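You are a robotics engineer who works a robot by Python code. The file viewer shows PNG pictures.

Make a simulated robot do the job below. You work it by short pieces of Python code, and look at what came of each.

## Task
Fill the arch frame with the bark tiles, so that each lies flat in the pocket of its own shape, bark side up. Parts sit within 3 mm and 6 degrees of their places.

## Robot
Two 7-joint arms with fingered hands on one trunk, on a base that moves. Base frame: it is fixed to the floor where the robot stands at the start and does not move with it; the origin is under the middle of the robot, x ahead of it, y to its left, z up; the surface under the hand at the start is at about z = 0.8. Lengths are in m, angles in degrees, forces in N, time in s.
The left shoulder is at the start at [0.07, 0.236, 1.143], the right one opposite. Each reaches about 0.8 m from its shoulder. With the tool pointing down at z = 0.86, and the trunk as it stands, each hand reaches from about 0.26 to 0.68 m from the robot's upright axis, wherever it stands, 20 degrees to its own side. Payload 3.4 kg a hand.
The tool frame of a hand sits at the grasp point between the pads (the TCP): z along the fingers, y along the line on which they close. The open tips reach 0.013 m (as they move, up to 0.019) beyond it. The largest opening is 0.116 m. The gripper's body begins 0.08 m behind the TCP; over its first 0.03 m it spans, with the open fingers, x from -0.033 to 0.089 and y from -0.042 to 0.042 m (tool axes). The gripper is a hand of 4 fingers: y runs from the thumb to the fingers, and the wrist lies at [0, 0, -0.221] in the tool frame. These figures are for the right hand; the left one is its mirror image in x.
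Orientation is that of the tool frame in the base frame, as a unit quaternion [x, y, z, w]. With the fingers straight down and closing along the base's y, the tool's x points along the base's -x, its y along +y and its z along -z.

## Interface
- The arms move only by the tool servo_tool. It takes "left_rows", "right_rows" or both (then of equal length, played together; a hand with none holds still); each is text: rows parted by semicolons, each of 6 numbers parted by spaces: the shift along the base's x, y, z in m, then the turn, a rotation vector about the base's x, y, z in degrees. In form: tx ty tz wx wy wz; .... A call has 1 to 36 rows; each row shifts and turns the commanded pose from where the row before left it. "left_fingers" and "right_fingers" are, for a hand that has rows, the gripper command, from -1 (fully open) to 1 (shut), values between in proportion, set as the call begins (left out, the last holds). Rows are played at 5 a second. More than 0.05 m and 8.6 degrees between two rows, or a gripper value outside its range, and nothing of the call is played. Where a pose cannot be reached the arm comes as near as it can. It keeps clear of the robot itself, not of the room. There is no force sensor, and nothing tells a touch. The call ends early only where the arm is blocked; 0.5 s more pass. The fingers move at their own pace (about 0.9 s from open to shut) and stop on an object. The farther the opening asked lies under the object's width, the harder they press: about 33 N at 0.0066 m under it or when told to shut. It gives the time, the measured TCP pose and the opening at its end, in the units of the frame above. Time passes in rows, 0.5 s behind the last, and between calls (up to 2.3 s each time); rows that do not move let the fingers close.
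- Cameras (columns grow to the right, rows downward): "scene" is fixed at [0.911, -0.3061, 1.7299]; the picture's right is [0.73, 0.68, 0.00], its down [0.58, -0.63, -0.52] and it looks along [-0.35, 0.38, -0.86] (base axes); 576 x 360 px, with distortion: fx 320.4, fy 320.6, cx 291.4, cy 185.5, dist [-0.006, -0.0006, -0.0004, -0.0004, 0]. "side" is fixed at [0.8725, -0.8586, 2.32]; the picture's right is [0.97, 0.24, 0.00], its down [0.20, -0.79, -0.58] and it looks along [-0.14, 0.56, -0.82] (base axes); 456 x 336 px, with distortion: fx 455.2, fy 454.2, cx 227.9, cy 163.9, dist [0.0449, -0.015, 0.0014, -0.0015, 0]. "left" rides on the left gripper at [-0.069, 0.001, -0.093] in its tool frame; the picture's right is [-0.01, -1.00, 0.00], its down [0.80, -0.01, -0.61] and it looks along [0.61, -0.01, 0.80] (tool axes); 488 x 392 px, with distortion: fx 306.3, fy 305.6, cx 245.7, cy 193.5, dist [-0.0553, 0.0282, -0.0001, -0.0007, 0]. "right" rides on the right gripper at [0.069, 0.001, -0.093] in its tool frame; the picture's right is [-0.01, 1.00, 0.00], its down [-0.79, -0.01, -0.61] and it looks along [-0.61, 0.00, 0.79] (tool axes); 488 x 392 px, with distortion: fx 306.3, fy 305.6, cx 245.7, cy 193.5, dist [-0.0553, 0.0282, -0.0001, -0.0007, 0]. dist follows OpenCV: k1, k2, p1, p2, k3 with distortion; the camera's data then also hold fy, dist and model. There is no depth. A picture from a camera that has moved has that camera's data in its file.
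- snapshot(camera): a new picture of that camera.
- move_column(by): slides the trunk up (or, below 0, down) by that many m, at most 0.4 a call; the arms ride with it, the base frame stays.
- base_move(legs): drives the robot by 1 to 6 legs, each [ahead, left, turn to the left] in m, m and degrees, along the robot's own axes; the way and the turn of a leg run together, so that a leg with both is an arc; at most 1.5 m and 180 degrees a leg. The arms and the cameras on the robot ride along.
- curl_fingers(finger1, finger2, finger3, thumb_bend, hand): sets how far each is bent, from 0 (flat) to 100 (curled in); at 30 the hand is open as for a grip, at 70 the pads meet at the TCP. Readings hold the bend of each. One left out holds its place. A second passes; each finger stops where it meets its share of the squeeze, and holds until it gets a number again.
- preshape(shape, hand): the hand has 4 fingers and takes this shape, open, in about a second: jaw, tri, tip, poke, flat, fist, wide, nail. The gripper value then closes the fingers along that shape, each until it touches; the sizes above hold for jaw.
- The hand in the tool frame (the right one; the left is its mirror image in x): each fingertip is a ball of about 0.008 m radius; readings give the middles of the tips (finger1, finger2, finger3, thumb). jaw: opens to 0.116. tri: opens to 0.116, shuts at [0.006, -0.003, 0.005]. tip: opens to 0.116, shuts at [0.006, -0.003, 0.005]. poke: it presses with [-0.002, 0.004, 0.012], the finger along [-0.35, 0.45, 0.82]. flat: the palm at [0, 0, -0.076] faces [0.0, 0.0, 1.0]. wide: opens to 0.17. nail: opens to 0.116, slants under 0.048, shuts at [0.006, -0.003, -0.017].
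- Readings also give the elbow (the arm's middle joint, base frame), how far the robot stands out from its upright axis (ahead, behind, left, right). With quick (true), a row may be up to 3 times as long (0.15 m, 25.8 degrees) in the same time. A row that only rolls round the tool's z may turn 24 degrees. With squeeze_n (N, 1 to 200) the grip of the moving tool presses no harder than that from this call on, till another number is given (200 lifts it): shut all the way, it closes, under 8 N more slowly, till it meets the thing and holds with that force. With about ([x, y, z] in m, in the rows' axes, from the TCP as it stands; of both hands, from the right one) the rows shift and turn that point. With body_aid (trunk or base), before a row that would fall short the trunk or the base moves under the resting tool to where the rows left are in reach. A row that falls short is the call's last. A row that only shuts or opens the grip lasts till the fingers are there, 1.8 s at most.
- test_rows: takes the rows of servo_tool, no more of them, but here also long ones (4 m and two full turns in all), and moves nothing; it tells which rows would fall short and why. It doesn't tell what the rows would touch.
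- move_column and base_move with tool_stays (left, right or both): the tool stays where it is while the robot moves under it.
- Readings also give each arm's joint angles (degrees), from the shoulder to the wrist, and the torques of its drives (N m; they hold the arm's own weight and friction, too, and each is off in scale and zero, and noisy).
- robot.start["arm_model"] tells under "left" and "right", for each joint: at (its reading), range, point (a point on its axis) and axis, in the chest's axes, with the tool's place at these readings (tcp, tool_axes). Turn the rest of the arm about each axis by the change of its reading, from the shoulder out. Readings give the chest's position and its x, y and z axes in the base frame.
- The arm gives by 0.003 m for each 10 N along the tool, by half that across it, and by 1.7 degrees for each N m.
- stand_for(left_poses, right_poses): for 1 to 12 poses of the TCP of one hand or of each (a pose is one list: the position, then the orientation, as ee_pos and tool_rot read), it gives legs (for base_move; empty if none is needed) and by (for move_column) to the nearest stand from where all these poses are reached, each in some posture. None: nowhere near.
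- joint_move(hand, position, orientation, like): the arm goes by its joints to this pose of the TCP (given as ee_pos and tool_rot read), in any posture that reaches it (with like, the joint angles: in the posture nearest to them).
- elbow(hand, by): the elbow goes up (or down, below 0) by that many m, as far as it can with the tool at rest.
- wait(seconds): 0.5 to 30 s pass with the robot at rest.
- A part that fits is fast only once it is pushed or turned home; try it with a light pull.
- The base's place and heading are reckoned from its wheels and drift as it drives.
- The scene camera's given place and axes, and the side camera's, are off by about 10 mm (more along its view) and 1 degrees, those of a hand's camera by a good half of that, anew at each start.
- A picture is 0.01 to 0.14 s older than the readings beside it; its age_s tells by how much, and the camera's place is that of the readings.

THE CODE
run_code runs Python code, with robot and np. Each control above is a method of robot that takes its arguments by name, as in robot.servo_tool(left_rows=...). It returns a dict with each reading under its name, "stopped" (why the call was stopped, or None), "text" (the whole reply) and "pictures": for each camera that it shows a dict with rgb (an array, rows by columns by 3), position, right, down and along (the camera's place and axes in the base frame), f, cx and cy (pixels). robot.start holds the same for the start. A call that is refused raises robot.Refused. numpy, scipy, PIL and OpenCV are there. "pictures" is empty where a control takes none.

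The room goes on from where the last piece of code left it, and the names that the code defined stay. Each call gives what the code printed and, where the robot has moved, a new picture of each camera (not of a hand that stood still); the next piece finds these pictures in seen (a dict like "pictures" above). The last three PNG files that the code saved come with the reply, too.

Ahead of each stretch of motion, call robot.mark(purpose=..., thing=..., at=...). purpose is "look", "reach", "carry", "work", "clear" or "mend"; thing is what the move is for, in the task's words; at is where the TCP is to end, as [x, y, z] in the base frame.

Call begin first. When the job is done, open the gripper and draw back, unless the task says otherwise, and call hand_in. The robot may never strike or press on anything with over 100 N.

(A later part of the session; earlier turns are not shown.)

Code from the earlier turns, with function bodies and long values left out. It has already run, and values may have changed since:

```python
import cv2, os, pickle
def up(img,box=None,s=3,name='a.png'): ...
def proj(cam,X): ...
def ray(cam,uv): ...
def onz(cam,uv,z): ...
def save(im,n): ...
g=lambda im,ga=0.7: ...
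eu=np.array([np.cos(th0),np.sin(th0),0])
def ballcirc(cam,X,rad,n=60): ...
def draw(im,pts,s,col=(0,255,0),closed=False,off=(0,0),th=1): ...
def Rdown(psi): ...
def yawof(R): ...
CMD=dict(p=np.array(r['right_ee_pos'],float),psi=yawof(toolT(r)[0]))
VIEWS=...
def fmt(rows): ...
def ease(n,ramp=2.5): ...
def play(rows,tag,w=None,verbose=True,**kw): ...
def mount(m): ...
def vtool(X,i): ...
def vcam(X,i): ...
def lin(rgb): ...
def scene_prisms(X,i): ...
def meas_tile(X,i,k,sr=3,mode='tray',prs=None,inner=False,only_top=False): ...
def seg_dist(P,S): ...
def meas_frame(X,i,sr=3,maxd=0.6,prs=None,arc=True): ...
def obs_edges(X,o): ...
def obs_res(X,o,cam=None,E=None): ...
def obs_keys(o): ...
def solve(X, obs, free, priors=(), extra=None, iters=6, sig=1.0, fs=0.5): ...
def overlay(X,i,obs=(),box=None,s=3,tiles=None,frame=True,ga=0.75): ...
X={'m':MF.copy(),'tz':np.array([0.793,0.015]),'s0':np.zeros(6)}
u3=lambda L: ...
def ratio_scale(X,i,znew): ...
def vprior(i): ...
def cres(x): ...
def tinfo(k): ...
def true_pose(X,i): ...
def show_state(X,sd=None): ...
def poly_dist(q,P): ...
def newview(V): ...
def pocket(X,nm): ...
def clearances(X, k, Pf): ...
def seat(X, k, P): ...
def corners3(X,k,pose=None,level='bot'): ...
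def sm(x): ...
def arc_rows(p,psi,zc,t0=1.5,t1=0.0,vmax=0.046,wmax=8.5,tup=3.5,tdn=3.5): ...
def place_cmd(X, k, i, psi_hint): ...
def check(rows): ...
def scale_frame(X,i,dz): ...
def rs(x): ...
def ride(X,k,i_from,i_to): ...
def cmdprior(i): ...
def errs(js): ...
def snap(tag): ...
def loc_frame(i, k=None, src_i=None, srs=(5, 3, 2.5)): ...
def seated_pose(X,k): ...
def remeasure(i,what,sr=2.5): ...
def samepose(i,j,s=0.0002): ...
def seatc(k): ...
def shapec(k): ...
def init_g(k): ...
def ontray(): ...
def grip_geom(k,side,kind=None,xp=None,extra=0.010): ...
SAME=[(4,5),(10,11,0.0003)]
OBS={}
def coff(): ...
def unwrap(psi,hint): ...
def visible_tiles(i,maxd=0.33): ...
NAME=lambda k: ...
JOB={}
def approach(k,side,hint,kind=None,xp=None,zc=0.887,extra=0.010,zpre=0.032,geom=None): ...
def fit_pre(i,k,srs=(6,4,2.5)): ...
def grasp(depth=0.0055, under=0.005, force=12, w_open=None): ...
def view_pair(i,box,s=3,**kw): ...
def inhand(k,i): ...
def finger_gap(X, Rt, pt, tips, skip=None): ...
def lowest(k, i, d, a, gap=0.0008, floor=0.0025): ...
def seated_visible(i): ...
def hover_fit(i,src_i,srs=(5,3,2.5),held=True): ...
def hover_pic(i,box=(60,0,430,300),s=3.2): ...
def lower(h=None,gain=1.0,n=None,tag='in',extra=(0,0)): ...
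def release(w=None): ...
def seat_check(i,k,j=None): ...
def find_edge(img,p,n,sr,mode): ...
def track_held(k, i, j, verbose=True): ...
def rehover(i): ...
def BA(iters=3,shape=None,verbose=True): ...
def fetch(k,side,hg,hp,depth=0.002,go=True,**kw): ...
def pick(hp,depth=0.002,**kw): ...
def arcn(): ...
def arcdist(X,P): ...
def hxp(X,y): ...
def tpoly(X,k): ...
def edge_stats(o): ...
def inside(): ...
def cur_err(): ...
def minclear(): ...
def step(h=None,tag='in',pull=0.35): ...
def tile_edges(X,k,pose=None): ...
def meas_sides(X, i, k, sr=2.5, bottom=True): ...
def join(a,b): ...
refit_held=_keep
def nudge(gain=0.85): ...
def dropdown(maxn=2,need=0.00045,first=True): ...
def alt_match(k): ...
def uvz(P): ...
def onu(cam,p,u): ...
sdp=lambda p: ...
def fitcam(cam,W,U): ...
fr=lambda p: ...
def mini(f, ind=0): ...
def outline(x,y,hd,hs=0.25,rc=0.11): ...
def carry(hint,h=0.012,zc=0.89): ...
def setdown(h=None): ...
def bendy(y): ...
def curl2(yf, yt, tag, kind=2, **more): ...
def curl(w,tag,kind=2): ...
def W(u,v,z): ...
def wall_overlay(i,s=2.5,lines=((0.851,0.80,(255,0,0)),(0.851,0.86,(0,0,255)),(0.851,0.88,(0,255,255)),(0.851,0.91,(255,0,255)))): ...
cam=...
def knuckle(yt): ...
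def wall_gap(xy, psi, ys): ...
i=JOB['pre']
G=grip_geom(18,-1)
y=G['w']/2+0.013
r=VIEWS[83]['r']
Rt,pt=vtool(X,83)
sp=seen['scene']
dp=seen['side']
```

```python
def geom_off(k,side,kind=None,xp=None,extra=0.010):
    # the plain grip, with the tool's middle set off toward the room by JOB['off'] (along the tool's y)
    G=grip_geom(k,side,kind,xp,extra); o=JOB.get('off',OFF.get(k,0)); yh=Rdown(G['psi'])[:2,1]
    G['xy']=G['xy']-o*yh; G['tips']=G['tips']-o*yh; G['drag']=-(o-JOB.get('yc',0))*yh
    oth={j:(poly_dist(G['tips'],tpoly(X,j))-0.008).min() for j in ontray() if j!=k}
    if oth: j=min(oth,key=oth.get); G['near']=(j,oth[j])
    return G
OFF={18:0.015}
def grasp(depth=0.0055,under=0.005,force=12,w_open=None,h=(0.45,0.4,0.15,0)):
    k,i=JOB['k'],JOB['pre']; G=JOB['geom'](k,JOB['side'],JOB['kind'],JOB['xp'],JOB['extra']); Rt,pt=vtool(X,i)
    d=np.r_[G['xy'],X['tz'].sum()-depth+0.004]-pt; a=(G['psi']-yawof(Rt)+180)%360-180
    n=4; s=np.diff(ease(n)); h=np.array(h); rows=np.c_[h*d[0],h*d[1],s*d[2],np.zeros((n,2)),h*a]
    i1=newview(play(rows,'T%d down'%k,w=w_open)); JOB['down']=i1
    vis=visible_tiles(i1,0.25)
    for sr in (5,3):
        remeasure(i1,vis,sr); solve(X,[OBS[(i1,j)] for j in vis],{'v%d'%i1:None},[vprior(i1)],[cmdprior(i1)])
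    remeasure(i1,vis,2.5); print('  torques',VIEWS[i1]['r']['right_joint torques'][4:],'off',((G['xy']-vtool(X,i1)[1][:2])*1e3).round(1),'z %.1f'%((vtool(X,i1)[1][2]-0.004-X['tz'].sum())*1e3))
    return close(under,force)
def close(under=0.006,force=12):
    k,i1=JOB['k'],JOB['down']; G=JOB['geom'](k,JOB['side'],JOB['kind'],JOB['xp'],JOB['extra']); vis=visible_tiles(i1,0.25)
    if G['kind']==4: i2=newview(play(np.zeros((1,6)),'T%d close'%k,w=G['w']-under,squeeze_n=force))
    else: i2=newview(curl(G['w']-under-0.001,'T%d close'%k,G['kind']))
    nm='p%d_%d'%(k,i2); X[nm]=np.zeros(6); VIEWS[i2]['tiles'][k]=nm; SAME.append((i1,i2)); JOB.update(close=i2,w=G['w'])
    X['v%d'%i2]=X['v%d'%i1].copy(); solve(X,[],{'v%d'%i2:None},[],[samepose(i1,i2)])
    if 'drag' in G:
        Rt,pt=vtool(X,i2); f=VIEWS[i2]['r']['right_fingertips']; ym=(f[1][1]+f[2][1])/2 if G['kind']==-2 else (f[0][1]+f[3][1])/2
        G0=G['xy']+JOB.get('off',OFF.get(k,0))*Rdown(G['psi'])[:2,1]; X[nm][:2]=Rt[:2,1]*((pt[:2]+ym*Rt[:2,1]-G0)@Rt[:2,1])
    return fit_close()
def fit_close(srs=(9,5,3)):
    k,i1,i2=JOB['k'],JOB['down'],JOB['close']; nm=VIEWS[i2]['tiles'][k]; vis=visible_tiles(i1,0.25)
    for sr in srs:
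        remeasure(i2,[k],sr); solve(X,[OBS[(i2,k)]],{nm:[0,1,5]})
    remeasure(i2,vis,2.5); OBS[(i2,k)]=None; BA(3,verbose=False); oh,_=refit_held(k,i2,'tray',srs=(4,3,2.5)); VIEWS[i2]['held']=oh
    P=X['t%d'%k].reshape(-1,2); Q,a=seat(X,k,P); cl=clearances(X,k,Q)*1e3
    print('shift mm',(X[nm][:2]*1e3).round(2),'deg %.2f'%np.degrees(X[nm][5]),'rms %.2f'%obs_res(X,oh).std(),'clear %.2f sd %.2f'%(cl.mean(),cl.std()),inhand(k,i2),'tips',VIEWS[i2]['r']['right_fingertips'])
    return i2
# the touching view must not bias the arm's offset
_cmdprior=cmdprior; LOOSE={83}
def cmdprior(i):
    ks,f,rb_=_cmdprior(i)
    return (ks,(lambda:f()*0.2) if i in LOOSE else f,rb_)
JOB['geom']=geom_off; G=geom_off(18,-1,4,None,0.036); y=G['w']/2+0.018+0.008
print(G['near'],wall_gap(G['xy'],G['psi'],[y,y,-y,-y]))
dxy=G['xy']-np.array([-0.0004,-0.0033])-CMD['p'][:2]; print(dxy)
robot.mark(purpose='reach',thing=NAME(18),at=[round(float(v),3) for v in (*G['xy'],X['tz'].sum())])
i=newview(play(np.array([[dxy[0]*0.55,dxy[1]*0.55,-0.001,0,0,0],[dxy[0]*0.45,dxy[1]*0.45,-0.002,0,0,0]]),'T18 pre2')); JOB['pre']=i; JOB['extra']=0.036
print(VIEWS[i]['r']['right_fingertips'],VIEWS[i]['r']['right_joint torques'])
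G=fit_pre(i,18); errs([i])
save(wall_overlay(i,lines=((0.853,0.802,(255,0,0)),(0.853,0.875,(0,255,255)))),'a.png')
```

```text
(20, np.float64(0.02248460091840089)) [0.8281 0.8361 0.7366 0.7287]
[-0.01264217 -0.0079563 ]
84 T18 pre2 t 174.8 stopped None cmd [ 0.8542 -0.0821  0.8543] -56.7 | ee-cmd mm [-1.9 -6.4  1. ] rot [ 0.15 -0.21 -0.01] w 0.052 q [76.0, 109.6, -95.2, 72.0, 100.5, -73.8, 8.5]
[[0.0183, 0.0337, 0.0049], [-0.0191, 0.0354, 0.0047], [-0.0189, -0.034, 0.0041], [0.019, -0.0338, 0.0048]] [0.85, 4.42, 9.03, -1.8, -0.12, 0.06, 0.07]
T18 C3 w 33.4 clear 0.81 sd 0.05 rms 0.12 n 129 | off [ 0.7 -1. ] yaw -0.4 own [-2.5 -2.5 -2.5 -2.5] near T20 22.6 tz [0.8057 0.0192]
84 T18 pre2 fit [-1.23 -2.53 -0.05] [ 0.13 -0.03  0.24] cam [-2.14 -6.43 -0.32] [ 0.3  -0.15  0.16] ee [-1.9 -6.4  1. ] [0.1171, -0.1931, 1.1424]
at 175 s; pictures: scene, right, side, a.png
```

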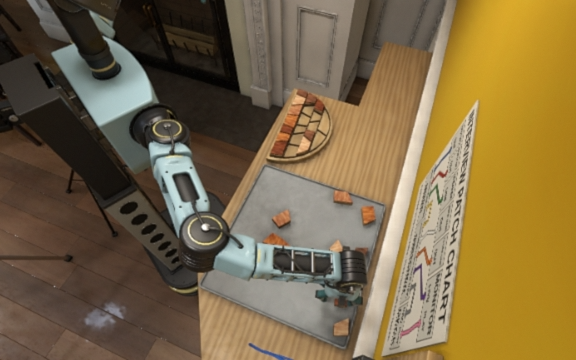

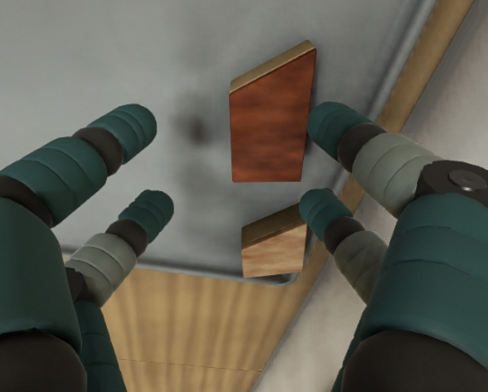

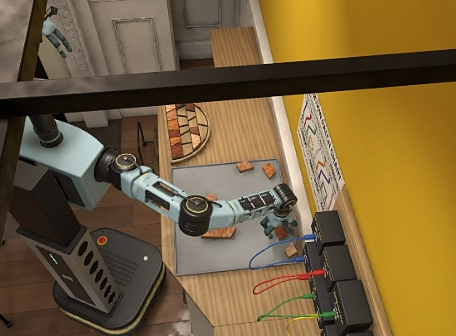

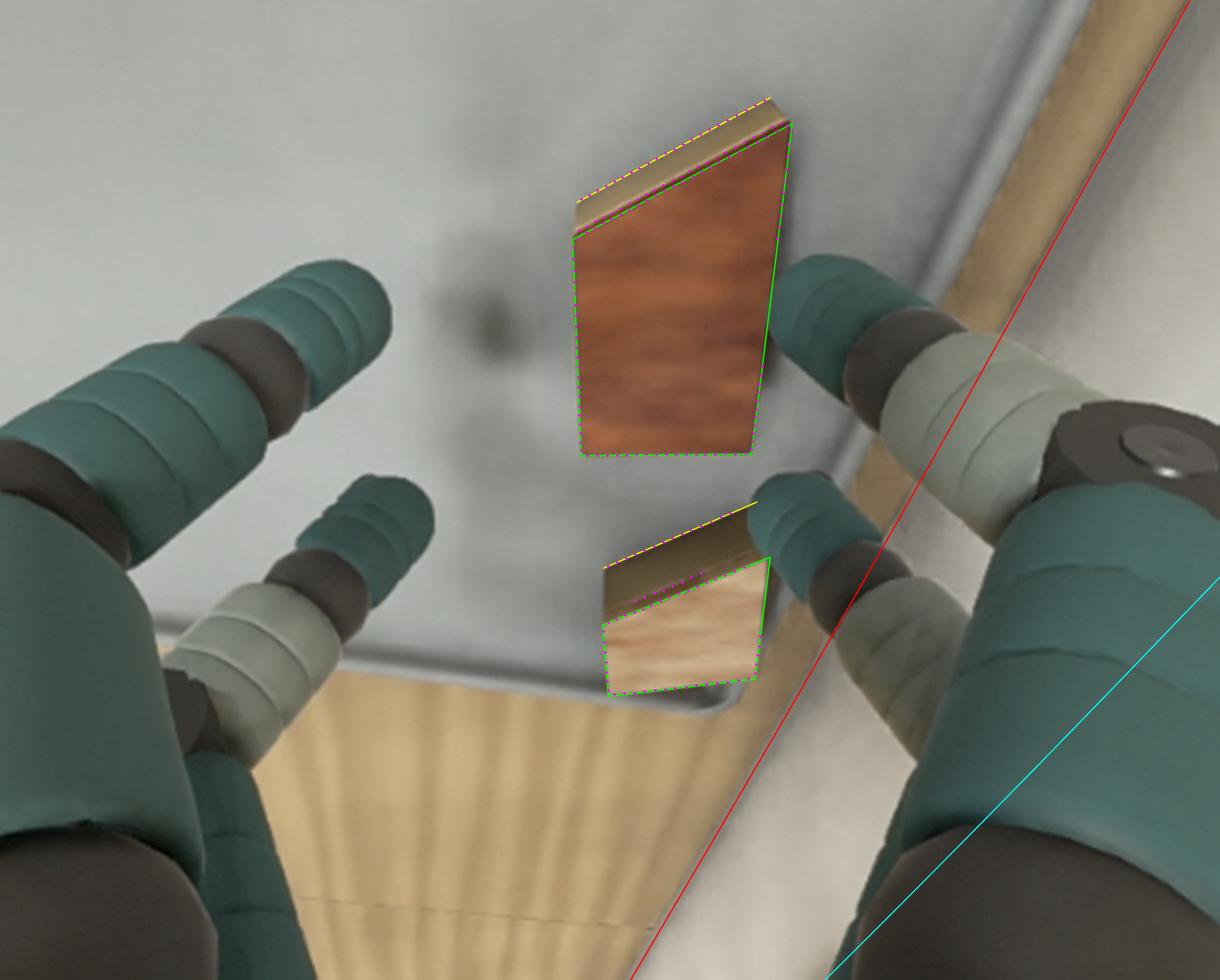

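```python
pick(-65.5,0.002,w_open=G['w']+0.037)
```

```text
85 T18 down t 176.0 stopped None cmd [ 0.8549 -0.0831  0.827 ] -57.13 | ee-cmd mm [-2.6 -6.6  0.4] rot [0.05 0.1  0.06] w 0.0697 q [75.5, 107.4, -100.1, 69.6, 103.2, -69.2, 7.7]
  torques [-0.08, 0.13, 0.02] off [-0.  0.] z -2.3
86 T18 close t 177.3 stopped None cmd [ 0.8549 -0.0831  0.827 ] -57.13 | ee-cmd mm [-2.4 -6.6  0.5] rot [0.05 0.1  0.06] w 0.0315 q [75.5, 107.4, -100.1, 69.6, 103.2, -69.2, 7.8]
shift mm [-12.44  -7.96] deg 0.03 rms 0.22 clear 0.81 sd 0.04 mid [4.54 0.21 1.45] tilt x 0.31 y -0.13 yaw -0.13 tips [[0.0195, 0.0222, 0.004], [-0.0198, 0.0212, 0.0037], [-0.0184, -0.0215, 0.0038], [0.0193, -0.022, 0.0036]]
87 T18 hover t 182.5 stopped None cmd [0.412  0.3357 0.8567] -65.5 | ee-cmd mm [-2.  -5.  -0.7] rot [ 0.19 -0.12  0.41] w 0.0314 q [79.5, 36.6, -84.9, 74.9, 81.9, -86.5, 94.4]
  free tilt 0.1 deg, score 92 against 92
  frame n 354 med 0.14 sd [0.05 0.05 0.04] | held was mid [4.54 0.21 1.45] tilt x 0.31 y -0.13 yaw -0.13 now mid [4.78 0.41 1.31] tilt x 0.47 y -0.16 yaw -0.13 med 0.13
  to go [  0.5   -0.94 -11.51] deg -0.56 lowest 7.3 clear now [[0.5, 0.9], [1.8, 2.1], [0.6, 1.2], [-0.5, -0.1]] min -0.48
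87 T18 hover fit [-1.81 -2.86 -0.94] [ 0.19 -0.09  0.56] cam [-2.63 -5.54 -0.3 ] [ 0.34 -0.23  0.41] ee [-2.  -5.  -0.7] [0.1153, -0.1898, 1.1424]
at 183 s; pictures: scene, right, side, a.png
```

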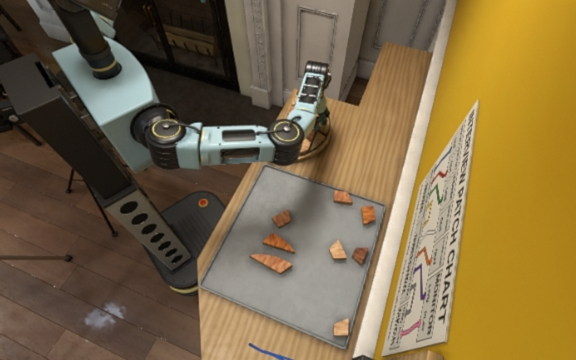

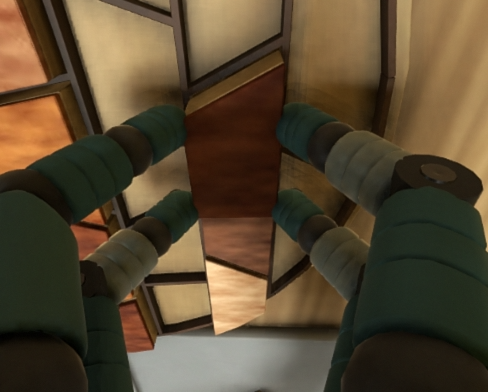

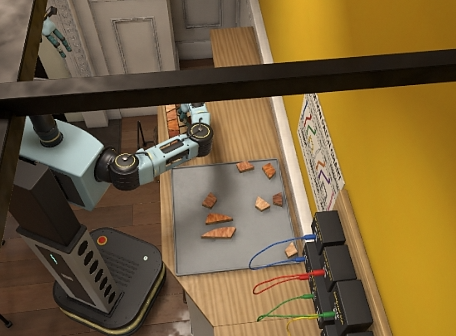

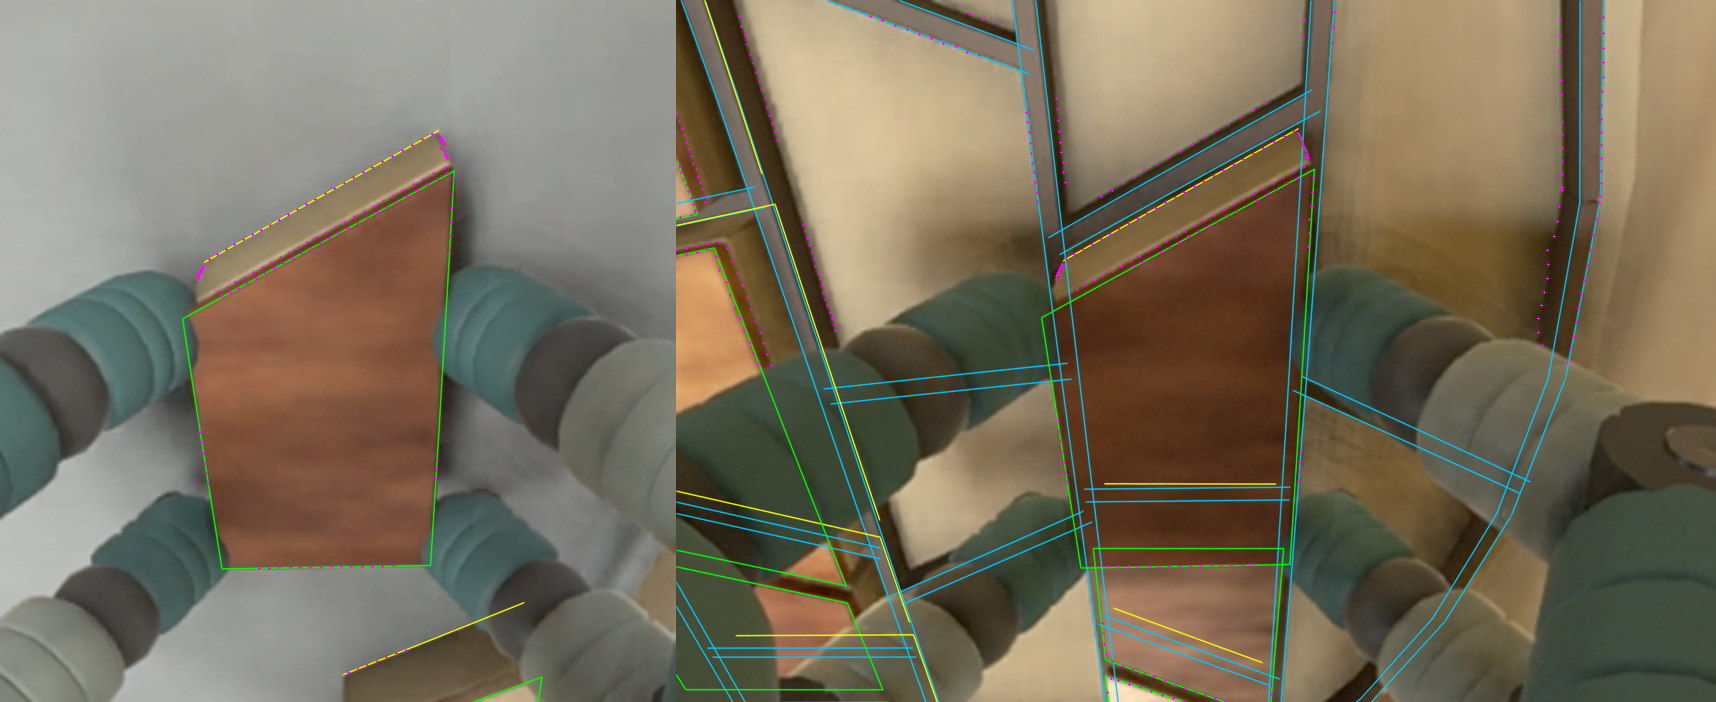

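```python
def gaps(hs=(0.0035,0.005)):
    i=JOB['last']; Rt,pt=vtool(X,i); tips=VIEWS[i]['r']['right_fingertips']; out=[]
    for h in hs:
        p=pt+JOB['d']+[0,0,h]; gp=[round(float(finger_gap(X,Rt,p,[f],JOB['k']))*1e3,2) for f in tips]; out.append(min(gp))
        print(h,gp,'over rib %.1f'%((p[2]-0.0142-X['fp'][3]-X['fr'][1])*1e3))
    return out
FOFF=np.array([-0.0013,-0.0032,-0.0005])
if gaps()[0]>-0.3: setdown(0.0035)
```

```text
0.0035 [37.32, 0.42, 0.64, 30.92] over rib 2.7
0.005 [37.57, 0.43, 0.64, 31.2] over rib 4.2
88 T18 hover2 t 183.3 stopped None cmd [0.4123 0.3349 0.854 ] -66.06 | ee-cmd mm [-1.3 -6.1 -0. ] rot [-0.03 -0.25  0.15] w 0.0314 q [79.2, 36.8, -84.9, 75.2, 81.7, -86.3, 95.4]
  free tilt 0.1 deg, score 77 against 77
  frame n 365 med 0.15 sd [0.05 0.05 0.04] | held was mid [4.54 0.21 1.45] tilt x 0.31 y -0.13 yaw -0.13 now mid [4.74 0.41 1.36] tilt x 0.37 y -0.01 yaw -0.15 med 0.18
  to go [-0.28  0.71 -8.79] deg 0.26 lowest 7.0 clear now [[0.8, 0.6], [0.2, -0.0], [0.9, 0.6], [1.6, 1.5]] min -0.01
88 T18 hover2 fit [-1.44 -3.61 -0.89] [ 0.1  -0.11  0.28] cam [-1.13 -5.68 -0.68] [ 0.24 -0.25  0.15] ee [-1.3 -6.1 -0. ] [0.1153, -0.1898, 1.1424]
89 T18 in t 184.4 stopped None cmd [0.412  0.3354 0.8487] -65.8 | ee-cmd mm [-1.5 -6.9 -1.1] rot [-0.03 -0.25 -0.12] w 0.0314 q [78.7, 36.5, -85.0, 74.6, 81.4, -85.8, 95.2]
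  free tilt 0.1 deg, score 67 against 66
  frame n 385 med 0.15 sd [0.04 0.04 0.04] | held was mid [4.54 0.21 1.45] tilt x 0.31 y -0.13 yaw -0.13 now mid [4.77 0.38 1.29] tilt x 0.13 y 0.09 yaw 0.02 med 0.13
  to go [ 0.06 -0.02 -3.47] deg 0.41 lowest 6.5 clear now [[0.9, 0.6], [1.0, 0.8], [1.0, 0.6], [1.0, 0.8]] min 0.55
89 T18 in fit [-1.47 -3.39 -0.98] [ 0.09 -0.14  0.04] cam [-1.44 -5.99 -0.44] [ 0.2  -0.25 -0.06] ee [-1.5 -6.9 -1.1] [0.1152, -0.1898, 1.1424]
  underside over floor [3.4 3.3 3.5 3.6]
90 T18 open t 185.4 stopped None cmd [0.412  0.3354 0.8487] -65.8 | ee-cmd mm [-1.4 -6.9 -0.9] rot [-0.03 -0.25 -0.12] w 0.0436 q [78.7, 36.5, -85.0, 74.6, 81.4, -85.8, 95.2]
  seated? corner heights [0.6 0.4 0.2 0.5] sd z 0.23 shift [-0.1 -0.2] med 0.14 n [24 19 37 21  0  0  0  0  0  0  0 28] clear [[0.5, 0.7], [0.7, 0.8], [0.9, 1.1], [0.7, 0.9]]
  moved on release [-0.12 -0.18 -3.05]
  as flat: med 0.15 clear [[0.6, 0.7], [0.5, 0.5], [0.9, 1.0], [1.0, 1.1]]
at 185 s; pictures: scene, right, side, a.png
```

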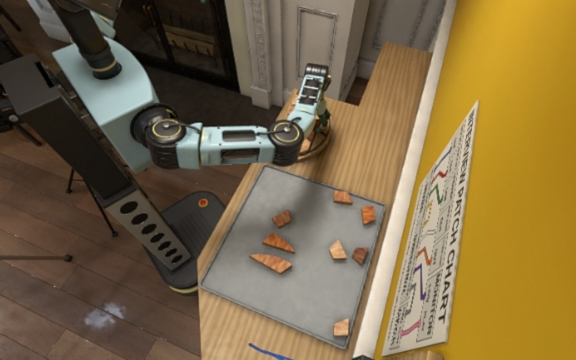

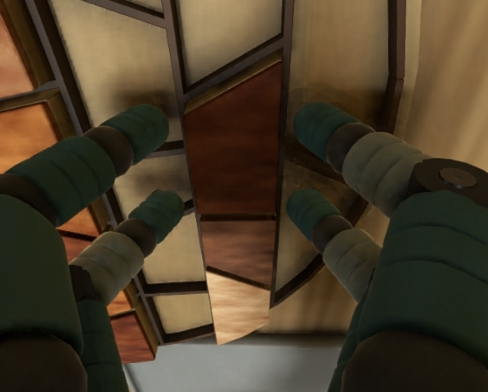

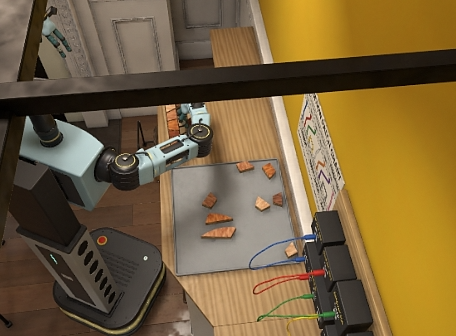

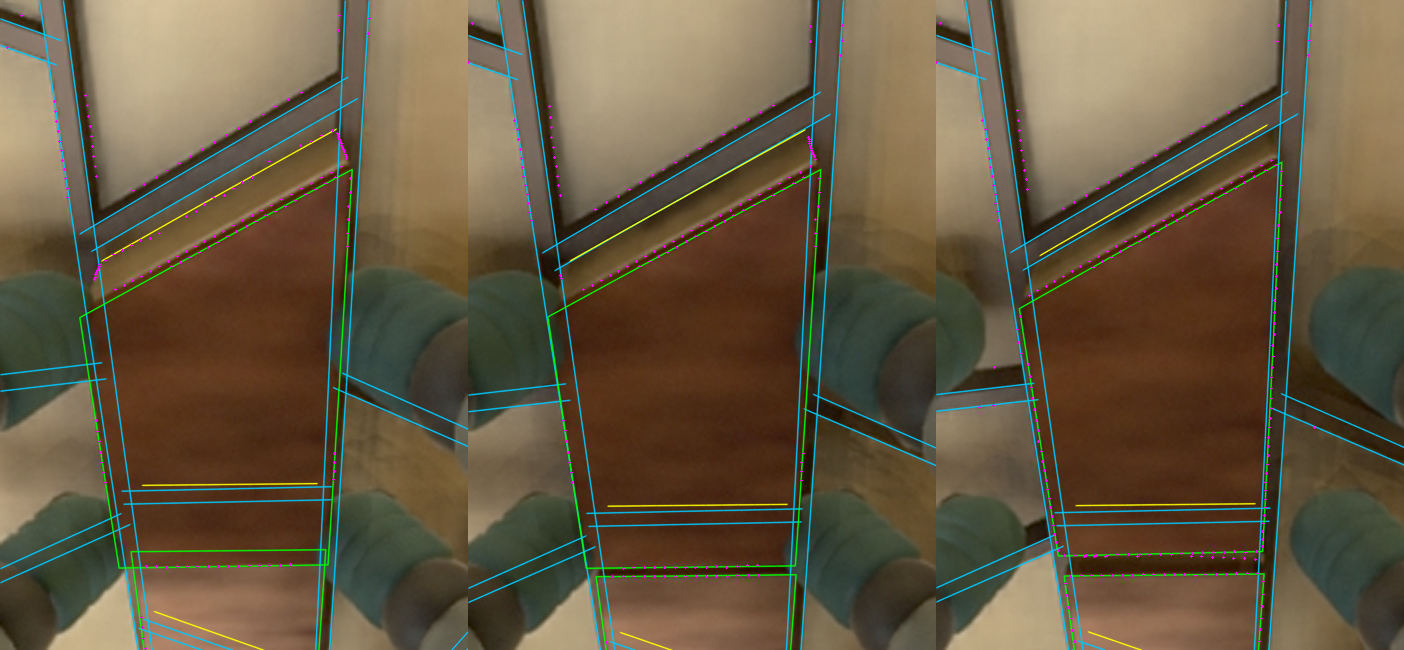

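```python
def tip_gaps(xy,psi,ys,k):
    R=Rdown(psi); T=np.array([(np.r_[xy,0]+R@[x,y,0])[:2] for x,y in zip((0.019,-0.019,-0.019,0.019),ys)])
    return {j:((poly_dist(T,tpoly(X,j))-0.008)*1e3).round(1).tolist() for j in ontray() if poly_dist(T,tpoly(X,j)).min()<0.03}
OFF[14]=-0.029
JOB.clear(); G=geom_off(14,-1); print({k:G[k] for k in ('kind','psi','w','xp')},uvz(np.r_[G['xy'],0][None]),tinfo(14),alt_match(14))
w=G['w']; yc=-0.014
ys=[w/2+yc+0.008+0.002,w/2+yc+0.008+0.004,-(w/2-yc+0.008+0.004),-(w/2+0.029+0.008+0.003)]; print(np.round(ys,4))
print(wall_gap(G['xy'],G['psi'],ys),tip_gaps(G['xy'],G['psi'],ys,14))
y=w/2+0.013; print('travel',wall_gap(G['xy'],G['psi'],[y,y,-y,-y]))
tgt=np.r_[G['xy'],X['tz'].sum()+0.032]-coff()[:3]; rows=arc_rows(tgt,unwrap(G['psi'],104),0.887,t0=2,t1=0.5); print(len(rows),robot.test_rows(right_rows=fmt(rows))['text'][:300])
P=CMD['p']+np.cumsum(rows[:,:3],0); Y=CMD['psi']+np.cumsum(rows[:,5]); print([round(float(wall_gap(p[:2],a,[y,y,-y,-y]).max()),3) for p,a in zip(P[-6:],Y[-6:])])
```

```text
{'kind': 2, 'psi': np.float64(103.8292325477568), 'w': np.float64(0.0336089430259123), 'xp': np.float64(0.0)} [[ 0.7685 -0.2196  0.    ]] (array([0.83077806, 0.05938329]), np.float64(103.8292325477568), array([[-0.02664315, -0.01470992],
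       [ 0.0295172 , -0.0149719 ],
       [ 0.01154431,  0.01889902],
       [-0.01542345,  0.01863704]])) [(np.float64(0.35), 'C2'), (np.float64(2.29), 'B1'), (np.float64(3.06), 'B2')]
[ 0.0128  0.0148 -0.0428 -0.0568]
[0.7615 0.7642 0.8373 0.8353] {13: [5.2, 32.6, 70.2, 54.6], 14: [17.0, 29.7, 1.0, 3.0]}
travel [0.7446 0.7493 0.8317 0.827 ]
25 every row is in reach
right fingertips at the last pose, as now bent (base frame): [[0.773, 0.041, 0.853], [0.764, 0.078, 0.852], [0.82, 0.092, 0.853], [0.83, 0.055, 0.852]]
[0.788, 0.803, 0.816, 0.827, 0.833, 0.834]
at 185 s; pictures: scene, side
```

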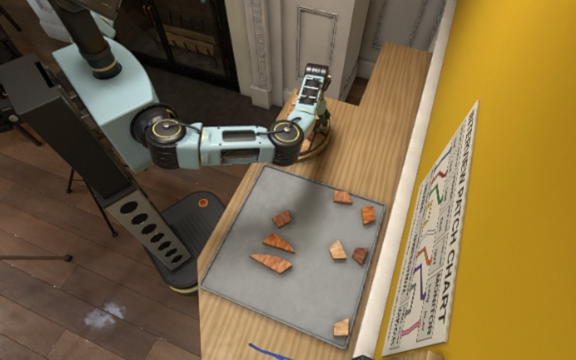

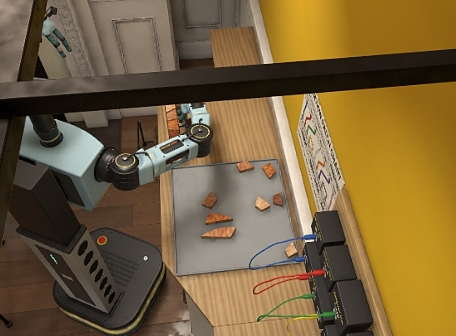

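```python
cam=mount(X['m']); ims=[]
for i in (0,85,84,86):
    V=VIEWS[i]; f=V['r']['right_fingertips']; print(i,V['tag'],f)
    im=cv2.resize(g(V['cam']['rgb'],0.55),None,fx=1.7,fy=1.7,interpolation=cv2.INTER_CUBIC)
    for t in f:
        sx,sy=np.sign(t[0]),np.sign(t[1]); kn=knuckle(abs(t[1])); c=np.array([sx*0.019,sy*kn[0],kn[1]])
        draw(im,ballcirc(cam,c,0.0115),1.7,(255,0,0),closed=True); draw(im,ballcirc(cam,np.array([sx*0.019,t[1],0.005]),0.008),1.7,(255,255,0),closed=True)
        q=proj(cam,c+[0.0105,0,0]); cv2.circle(im,tuple(np.round(np.ravel(q)*1.7).astype(int)),4,(255,0,255),-1)
    ims.append(im)
save(np.vstack([np.hstack(ims[:2]),np.hstack(ims[2:])]),'a.png')
```

```text
0 start [[0.0187, 0.0656, 0.0045], [-0.0184, 0.0658, 0.0052], [-0.0194, -0.0665, 0.0056], [0.0184, -0.0658, 0.005]]
85 T18 down [[0.0195, 0.0422, 0.0048], [-0.019, 0.0426, 0.0047], [-0.0191, -0.0426, 0.0036], [0.0189, -0.0432, 0.0044]]
84 T18 pre2 [[0.0183, 0.0337, 0.0049], [-0.0191, 0.0354, 0.0047], [-0.0189, -0.034, 0.0041], [0.019, -0.0338, 0.0048]]
86 T18 close [[0.0195, 0.0222, 0.004], [-0.0198, 0.0212, 0.0037], [-0.0184, -0.0215, 0.0038], [0.0193, -0.022, 0.0036]]
at 185 s; pictures: a.png
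```

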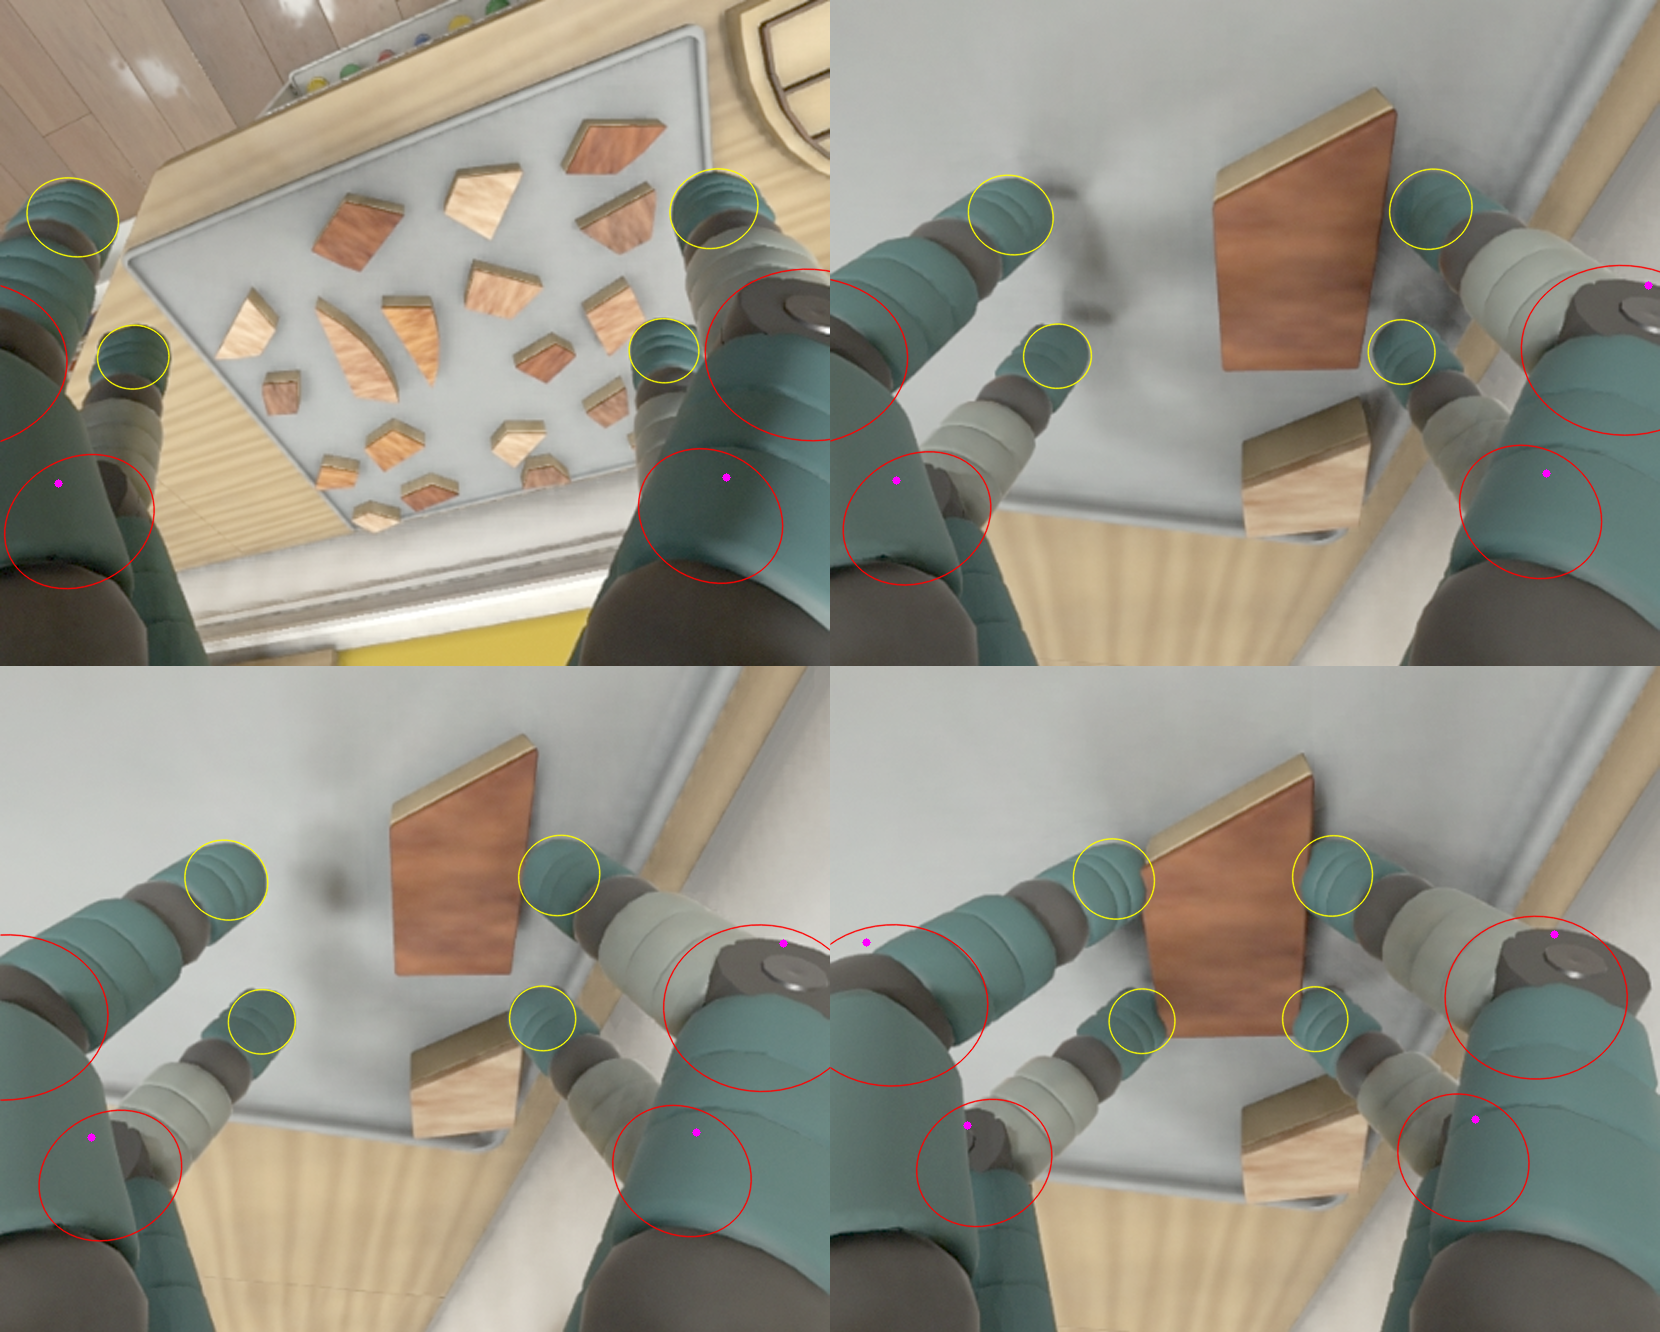

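```python
i=approach(14,-1,104,geom=geom_off); JOB['yc']=-0.014
r=VIEWS[i]['r']; print(r['stopped'],r['right_joint torques'][4:],r['right_fingertips'])
G=fit_pre(i,14); errs([i]); print(alt_match(14),alt_match(13)); w=G['w']; yc=JOB['yc']
ys=[w/2+yc+0.008+0.002,w/2+yc+0.008+0.004,-0.055,-(w/2+0.029+0.008+0.003)]; print(np.round(ys,4))
print(wall_gap(G['xy'],G['psi'],ys),tip_gaps(G['xy'],G['psi'],ys,14))
save(wall_overlay(i,lines=((0.853,0.802,(255,0,0)),(0.853,0.875,(0,255,255)))),'a.png')
```

```text
91 T14 pre t 191.7 stopped None cmd [0.7969 0.0736 0.8572] 103.83 | ee-cmd mm [-1.3 -6.7  1.3] rot [-0.39 -0.13 -0.02] w 0.0431 q [69.4, 92.5, -81.8, 74.4, 94.0, -78.4, -131.0]
None [-0.12, 0.1, 0.13] [[0.0188, 0.0302, 0.0036], [-0.0199, 0.03, 0.0052], [-0.0195, -0.0292, 0.0036], [0.0196, -0.0301, 0.0052]]
T14 C2 w 33.4 clear 0.80 sd 0.04 rms 0.33 n 135 | off [-0.6  0.1] yaw 0.2 own [-2.5  2.2 17.8 -2.5] near T13 -6.4 tz [0.8058 0.0192]
91 T14 pre fit [-0.38 -3.64  0.33] [-0.21  0.01  0.16] cam [-1.63 -7.22  0.87] [-0.34  0.03  0.04] ee [-1.3 -6.7  1.3] [0.1169, -0.1918, 1.1416]
[(np.float64(0.18), 'C2'), (np.float64(2.34), 'B1'), (np.float64(3.15), 'B2')] [(np.float64(0.22), 'B2'), (np.float64(2.44), 'B1'), (np.float64(2.92), 'A2')]
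[ 0.0127  0.0147 -0.055  -0.0567]
[0.7613 0.7638 0.8395 0.835 ] {13: [4.8, 32.1, 78.0, 54.5], 14: [17.0, 29.7, 4.6, 3.0]}
at 192 s; pictures: scene, right, side, a.png
```

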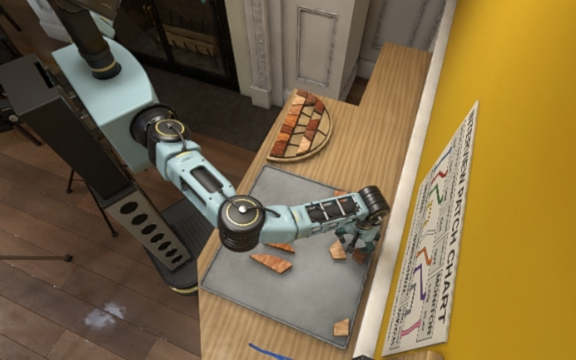

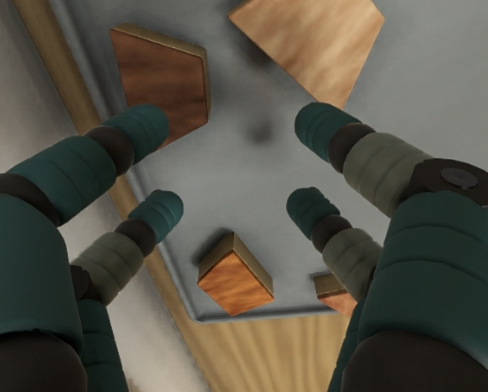

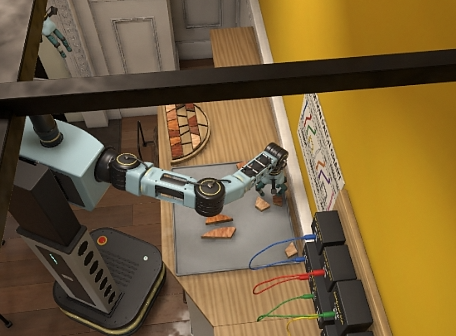

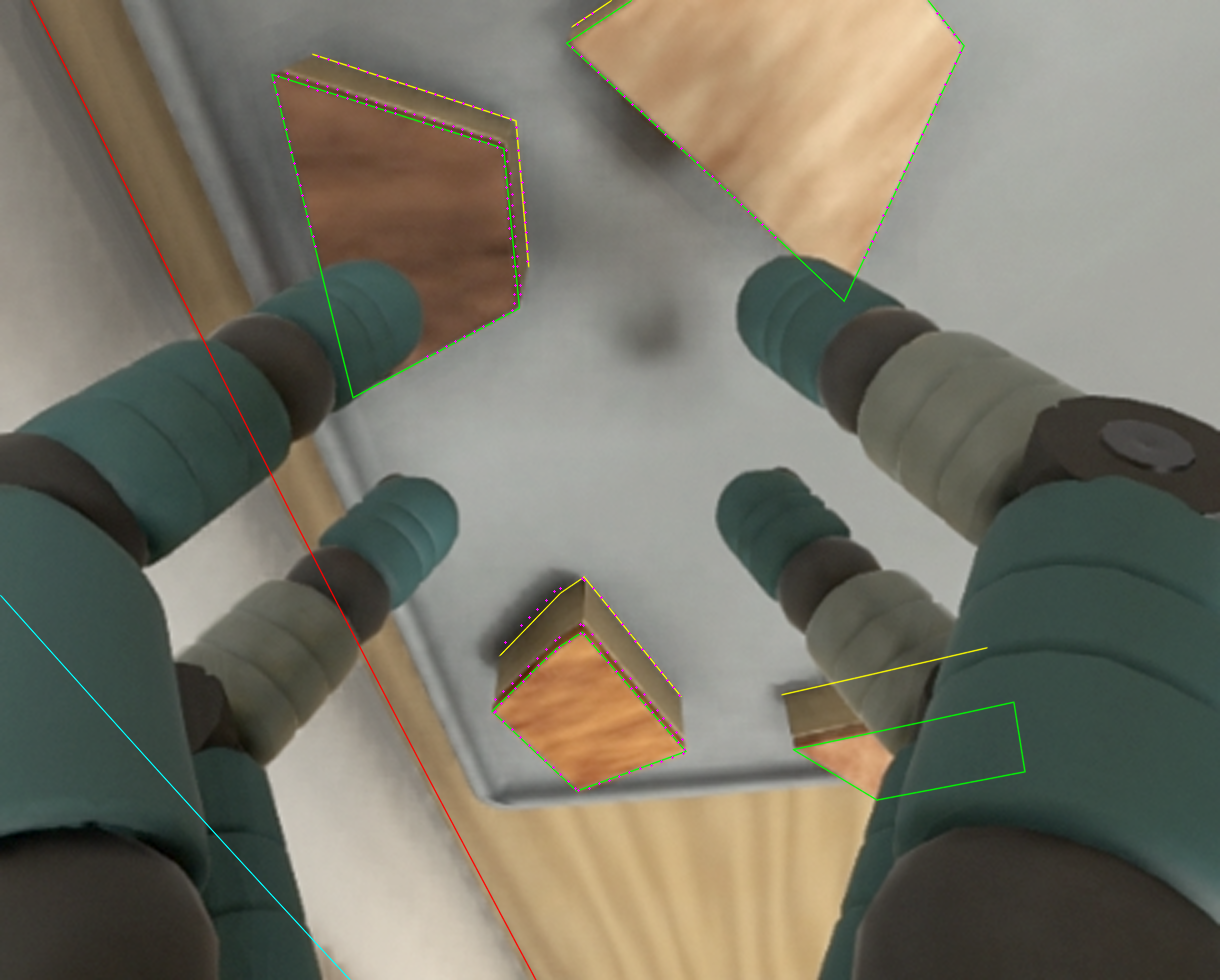

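```python
robot.mark(purpose='reach',thing=NAME(14),at=[round(float(v),3) for v in (*G['xy'],X['tz'].sum())])
V=curl2(ys[0]-0.008,-ys[3]-0.008,'T14 shape',2,finger2=bendy(ys[1]-0.008),finger3=bendy(-ys[2]-0.008)); j=newview(V)
r=V['r']; print(r['right_fingertips'],r['right_joint torques'][4:])
X['v%d'%j]=X['v%d'%i].copy(); solve(X,[],{'v%d'%j:None},[],[samepose(i,j)]); SAME.append((i,j))
vis=visible_tiles(j,0.25); remeasure(j,vis,2.5); BA(2,verbose=False); JOB['pre']=j
G=geom_off(14,-1); yy=[f[1] for f in r['right_fingertips']]; print(tip_gaps(G['xy'],G['psi'],yy,14))
ok=np.abs(np.array(yy)-ys).max()<0.0025 and abs(r['right_joint torques'][5])<0.5
if ok:
    i2=grasp(depth=0.0015,under=0.006); save(np.hstack([hover_pic(JOB['down'],(20,0,370,270),2.4),hover_pic(i2,(20,0,370,270),2.4)]),'a.png')
```

```text
92 T14 shape t 193.0 stopped None w 0.0567 bend [66.0, 65.0, 39.0, 36.0]
[[0.0192, 0.0148, 0.0051], [-0.019, 0.016, 0.0058], [-0.0186, -0.0521, 0.0053], [0.019, -0.0568, 0.0045]] [-0.09, 0.07, 0.02]
{13: [3.3, 31.1, 76.0, 54.5], 14: [19.1, 30.6, 2.8, 3.1]}
at 193 s; pictures: scene, right, side
```

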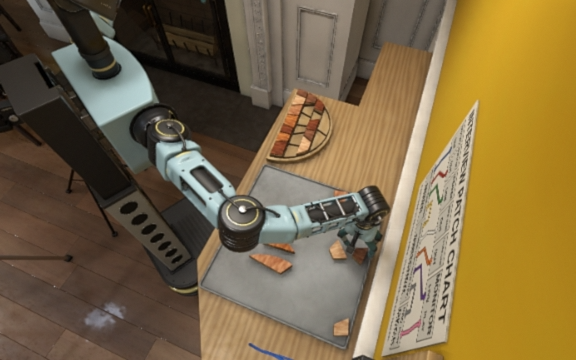

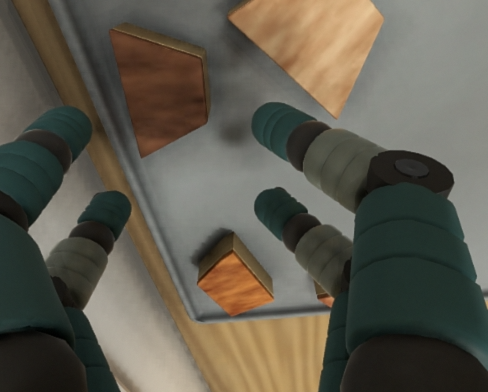

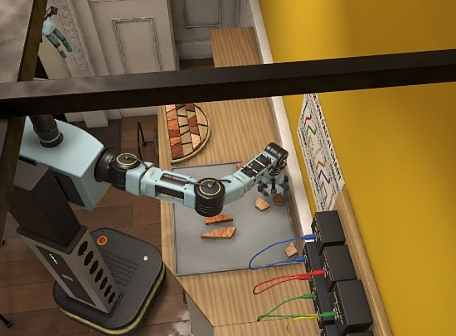

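```python
i2=grasp(depth=0.0015,under=0.006); save(np.hstack([hover_pic(JOB['down'],(20,0,370,270),2.4),hover_pic(i2,(20,0,370,270),2.4)]),'a.png')
```

```text
93 T14 down t 194.3 stopped None cmd [0.7964 0.0736 0.8272] 104.09 | ee-cmd mm [-1.  -7.9  1. ] rot [-0.32 -0.04  0.2 ] w 0.0566 q [66.4, 90.6, -84.0, 72.4, 95.6, -73.6, -132.0]
  torques [-0.15, 0.06, 0.02] off [-0.4 -0.3] z -1.8
94 T14 close t 195.7 stopped None w 0.032 bend [68.0, 65.0, 37.0, 50.0]
shift mm [-15.23  -4.22] deg 2.27 rms 0.53 clear 0.84 sd 0.04 mid [ 20.29 -12.63   1.33] tilt x -1.26 y -1.18 yaw -2.03 tips [[0.0184, 0.0116, 0.0056], [-0.019, 0.016, 0.0058], [-0.0194, -0.0559, 0.0047], [0.019, -0.0368, 0.0044]]
at 196 s; pictures: scene, right, side, a.png
```

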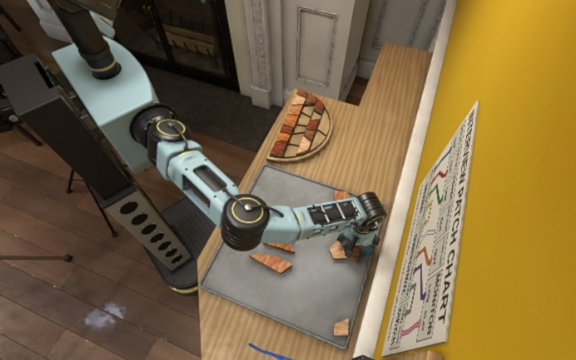

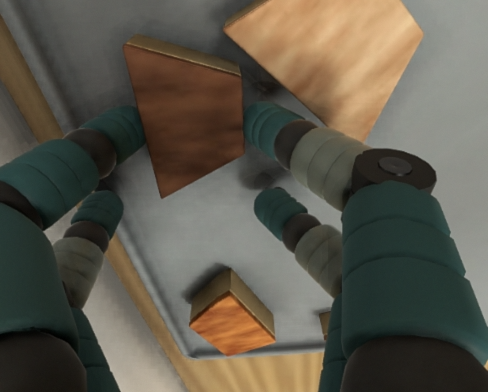

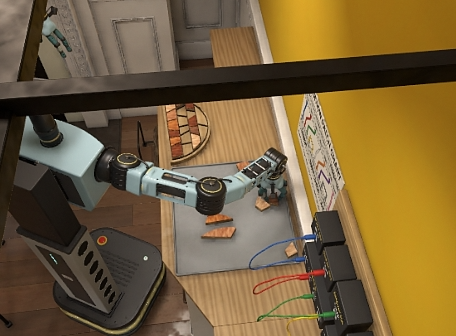

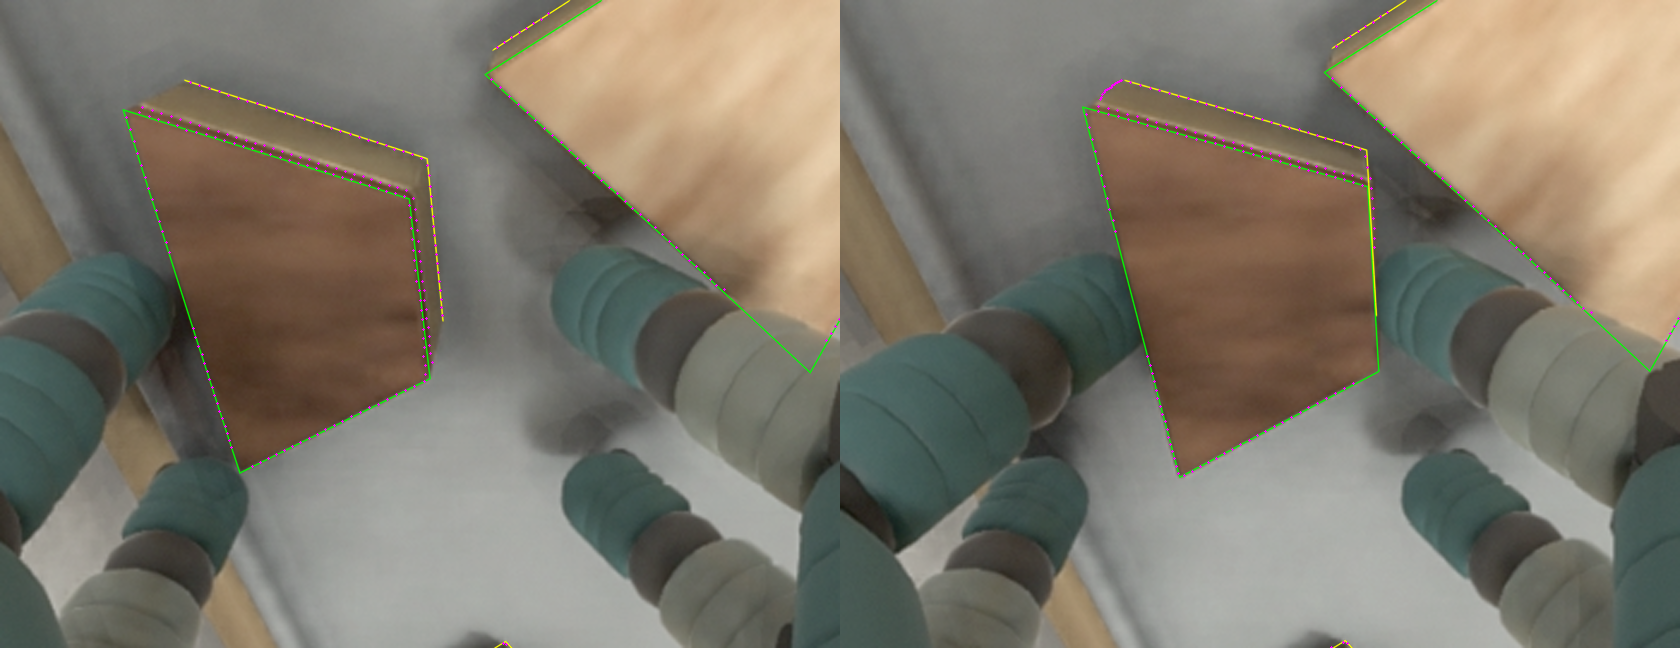

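```python
k=14; i2=JOB['close']; d,a,cl,_=place_cmd(X,k,i2,-65.5); print(d,a,lowest(k,i2,d,a))
i=carry(-65.5); print(VIEWS[i]['r']['right_fingertips']); gaps((0.003,)); save(hover_pic(i,(20,0,420,270),3),'a.png')
```

```text
[-0.38896404  0.2999238   0.01711323] -171.87692302077608 0.002
95 T14 hover t 202.3 stopped None cmd [0.4083 0.3736 0.8568] -67.47 | ee-cmd mm [-0.  -6.5 -1.6] rot [ 0.22  0.13 -0.1 ] w 0.032 q [76.6, 27.2, -77.5, 59.4, 76.5, -88.9, 89.7]
  free tilt 0.4 deg, score 120 against 117
  frame n 442 med 0.15 sd [0.06 0.05 0.07] | held was mid [ 20.29 -12.63   1.33] tilt x -1.26 y -1.18 yaw -2.03 now mid [ 20.28 -13.59   1.62] tilt x -1.30 y -0.89 yaw -1.16 med 0.10
  to go [  0.99   1.31 -11.36] deg 0.74 lowest 2.0 clear now [[-0.0, -0.7], [1.3, 0.8], [2.1, 1.8], [1.9, 1.6]] min -0.75
95 T14 hover fit [-1.29 -3.81 -0.83] [0.19 0.01 0.13] cam [ 0.08 -6.56 -0.7 ] [ 0.31 -0.07 -0.04] ee [-0.  -6.5 -1.6] [0.116, -0.1908, 1.1439]
[[0.0191, 0.0102, 0.0051], [-0.019, 0.016, 0.0058], [-0.0194, -0.0559, 0.0047], [0.0194, -0.0372, 0.0057]]
0.003 [9.7, 4.26, 10.99, 23.56] over rib 2.5
at 202 s; pictures: scene, right, side, a.png
```

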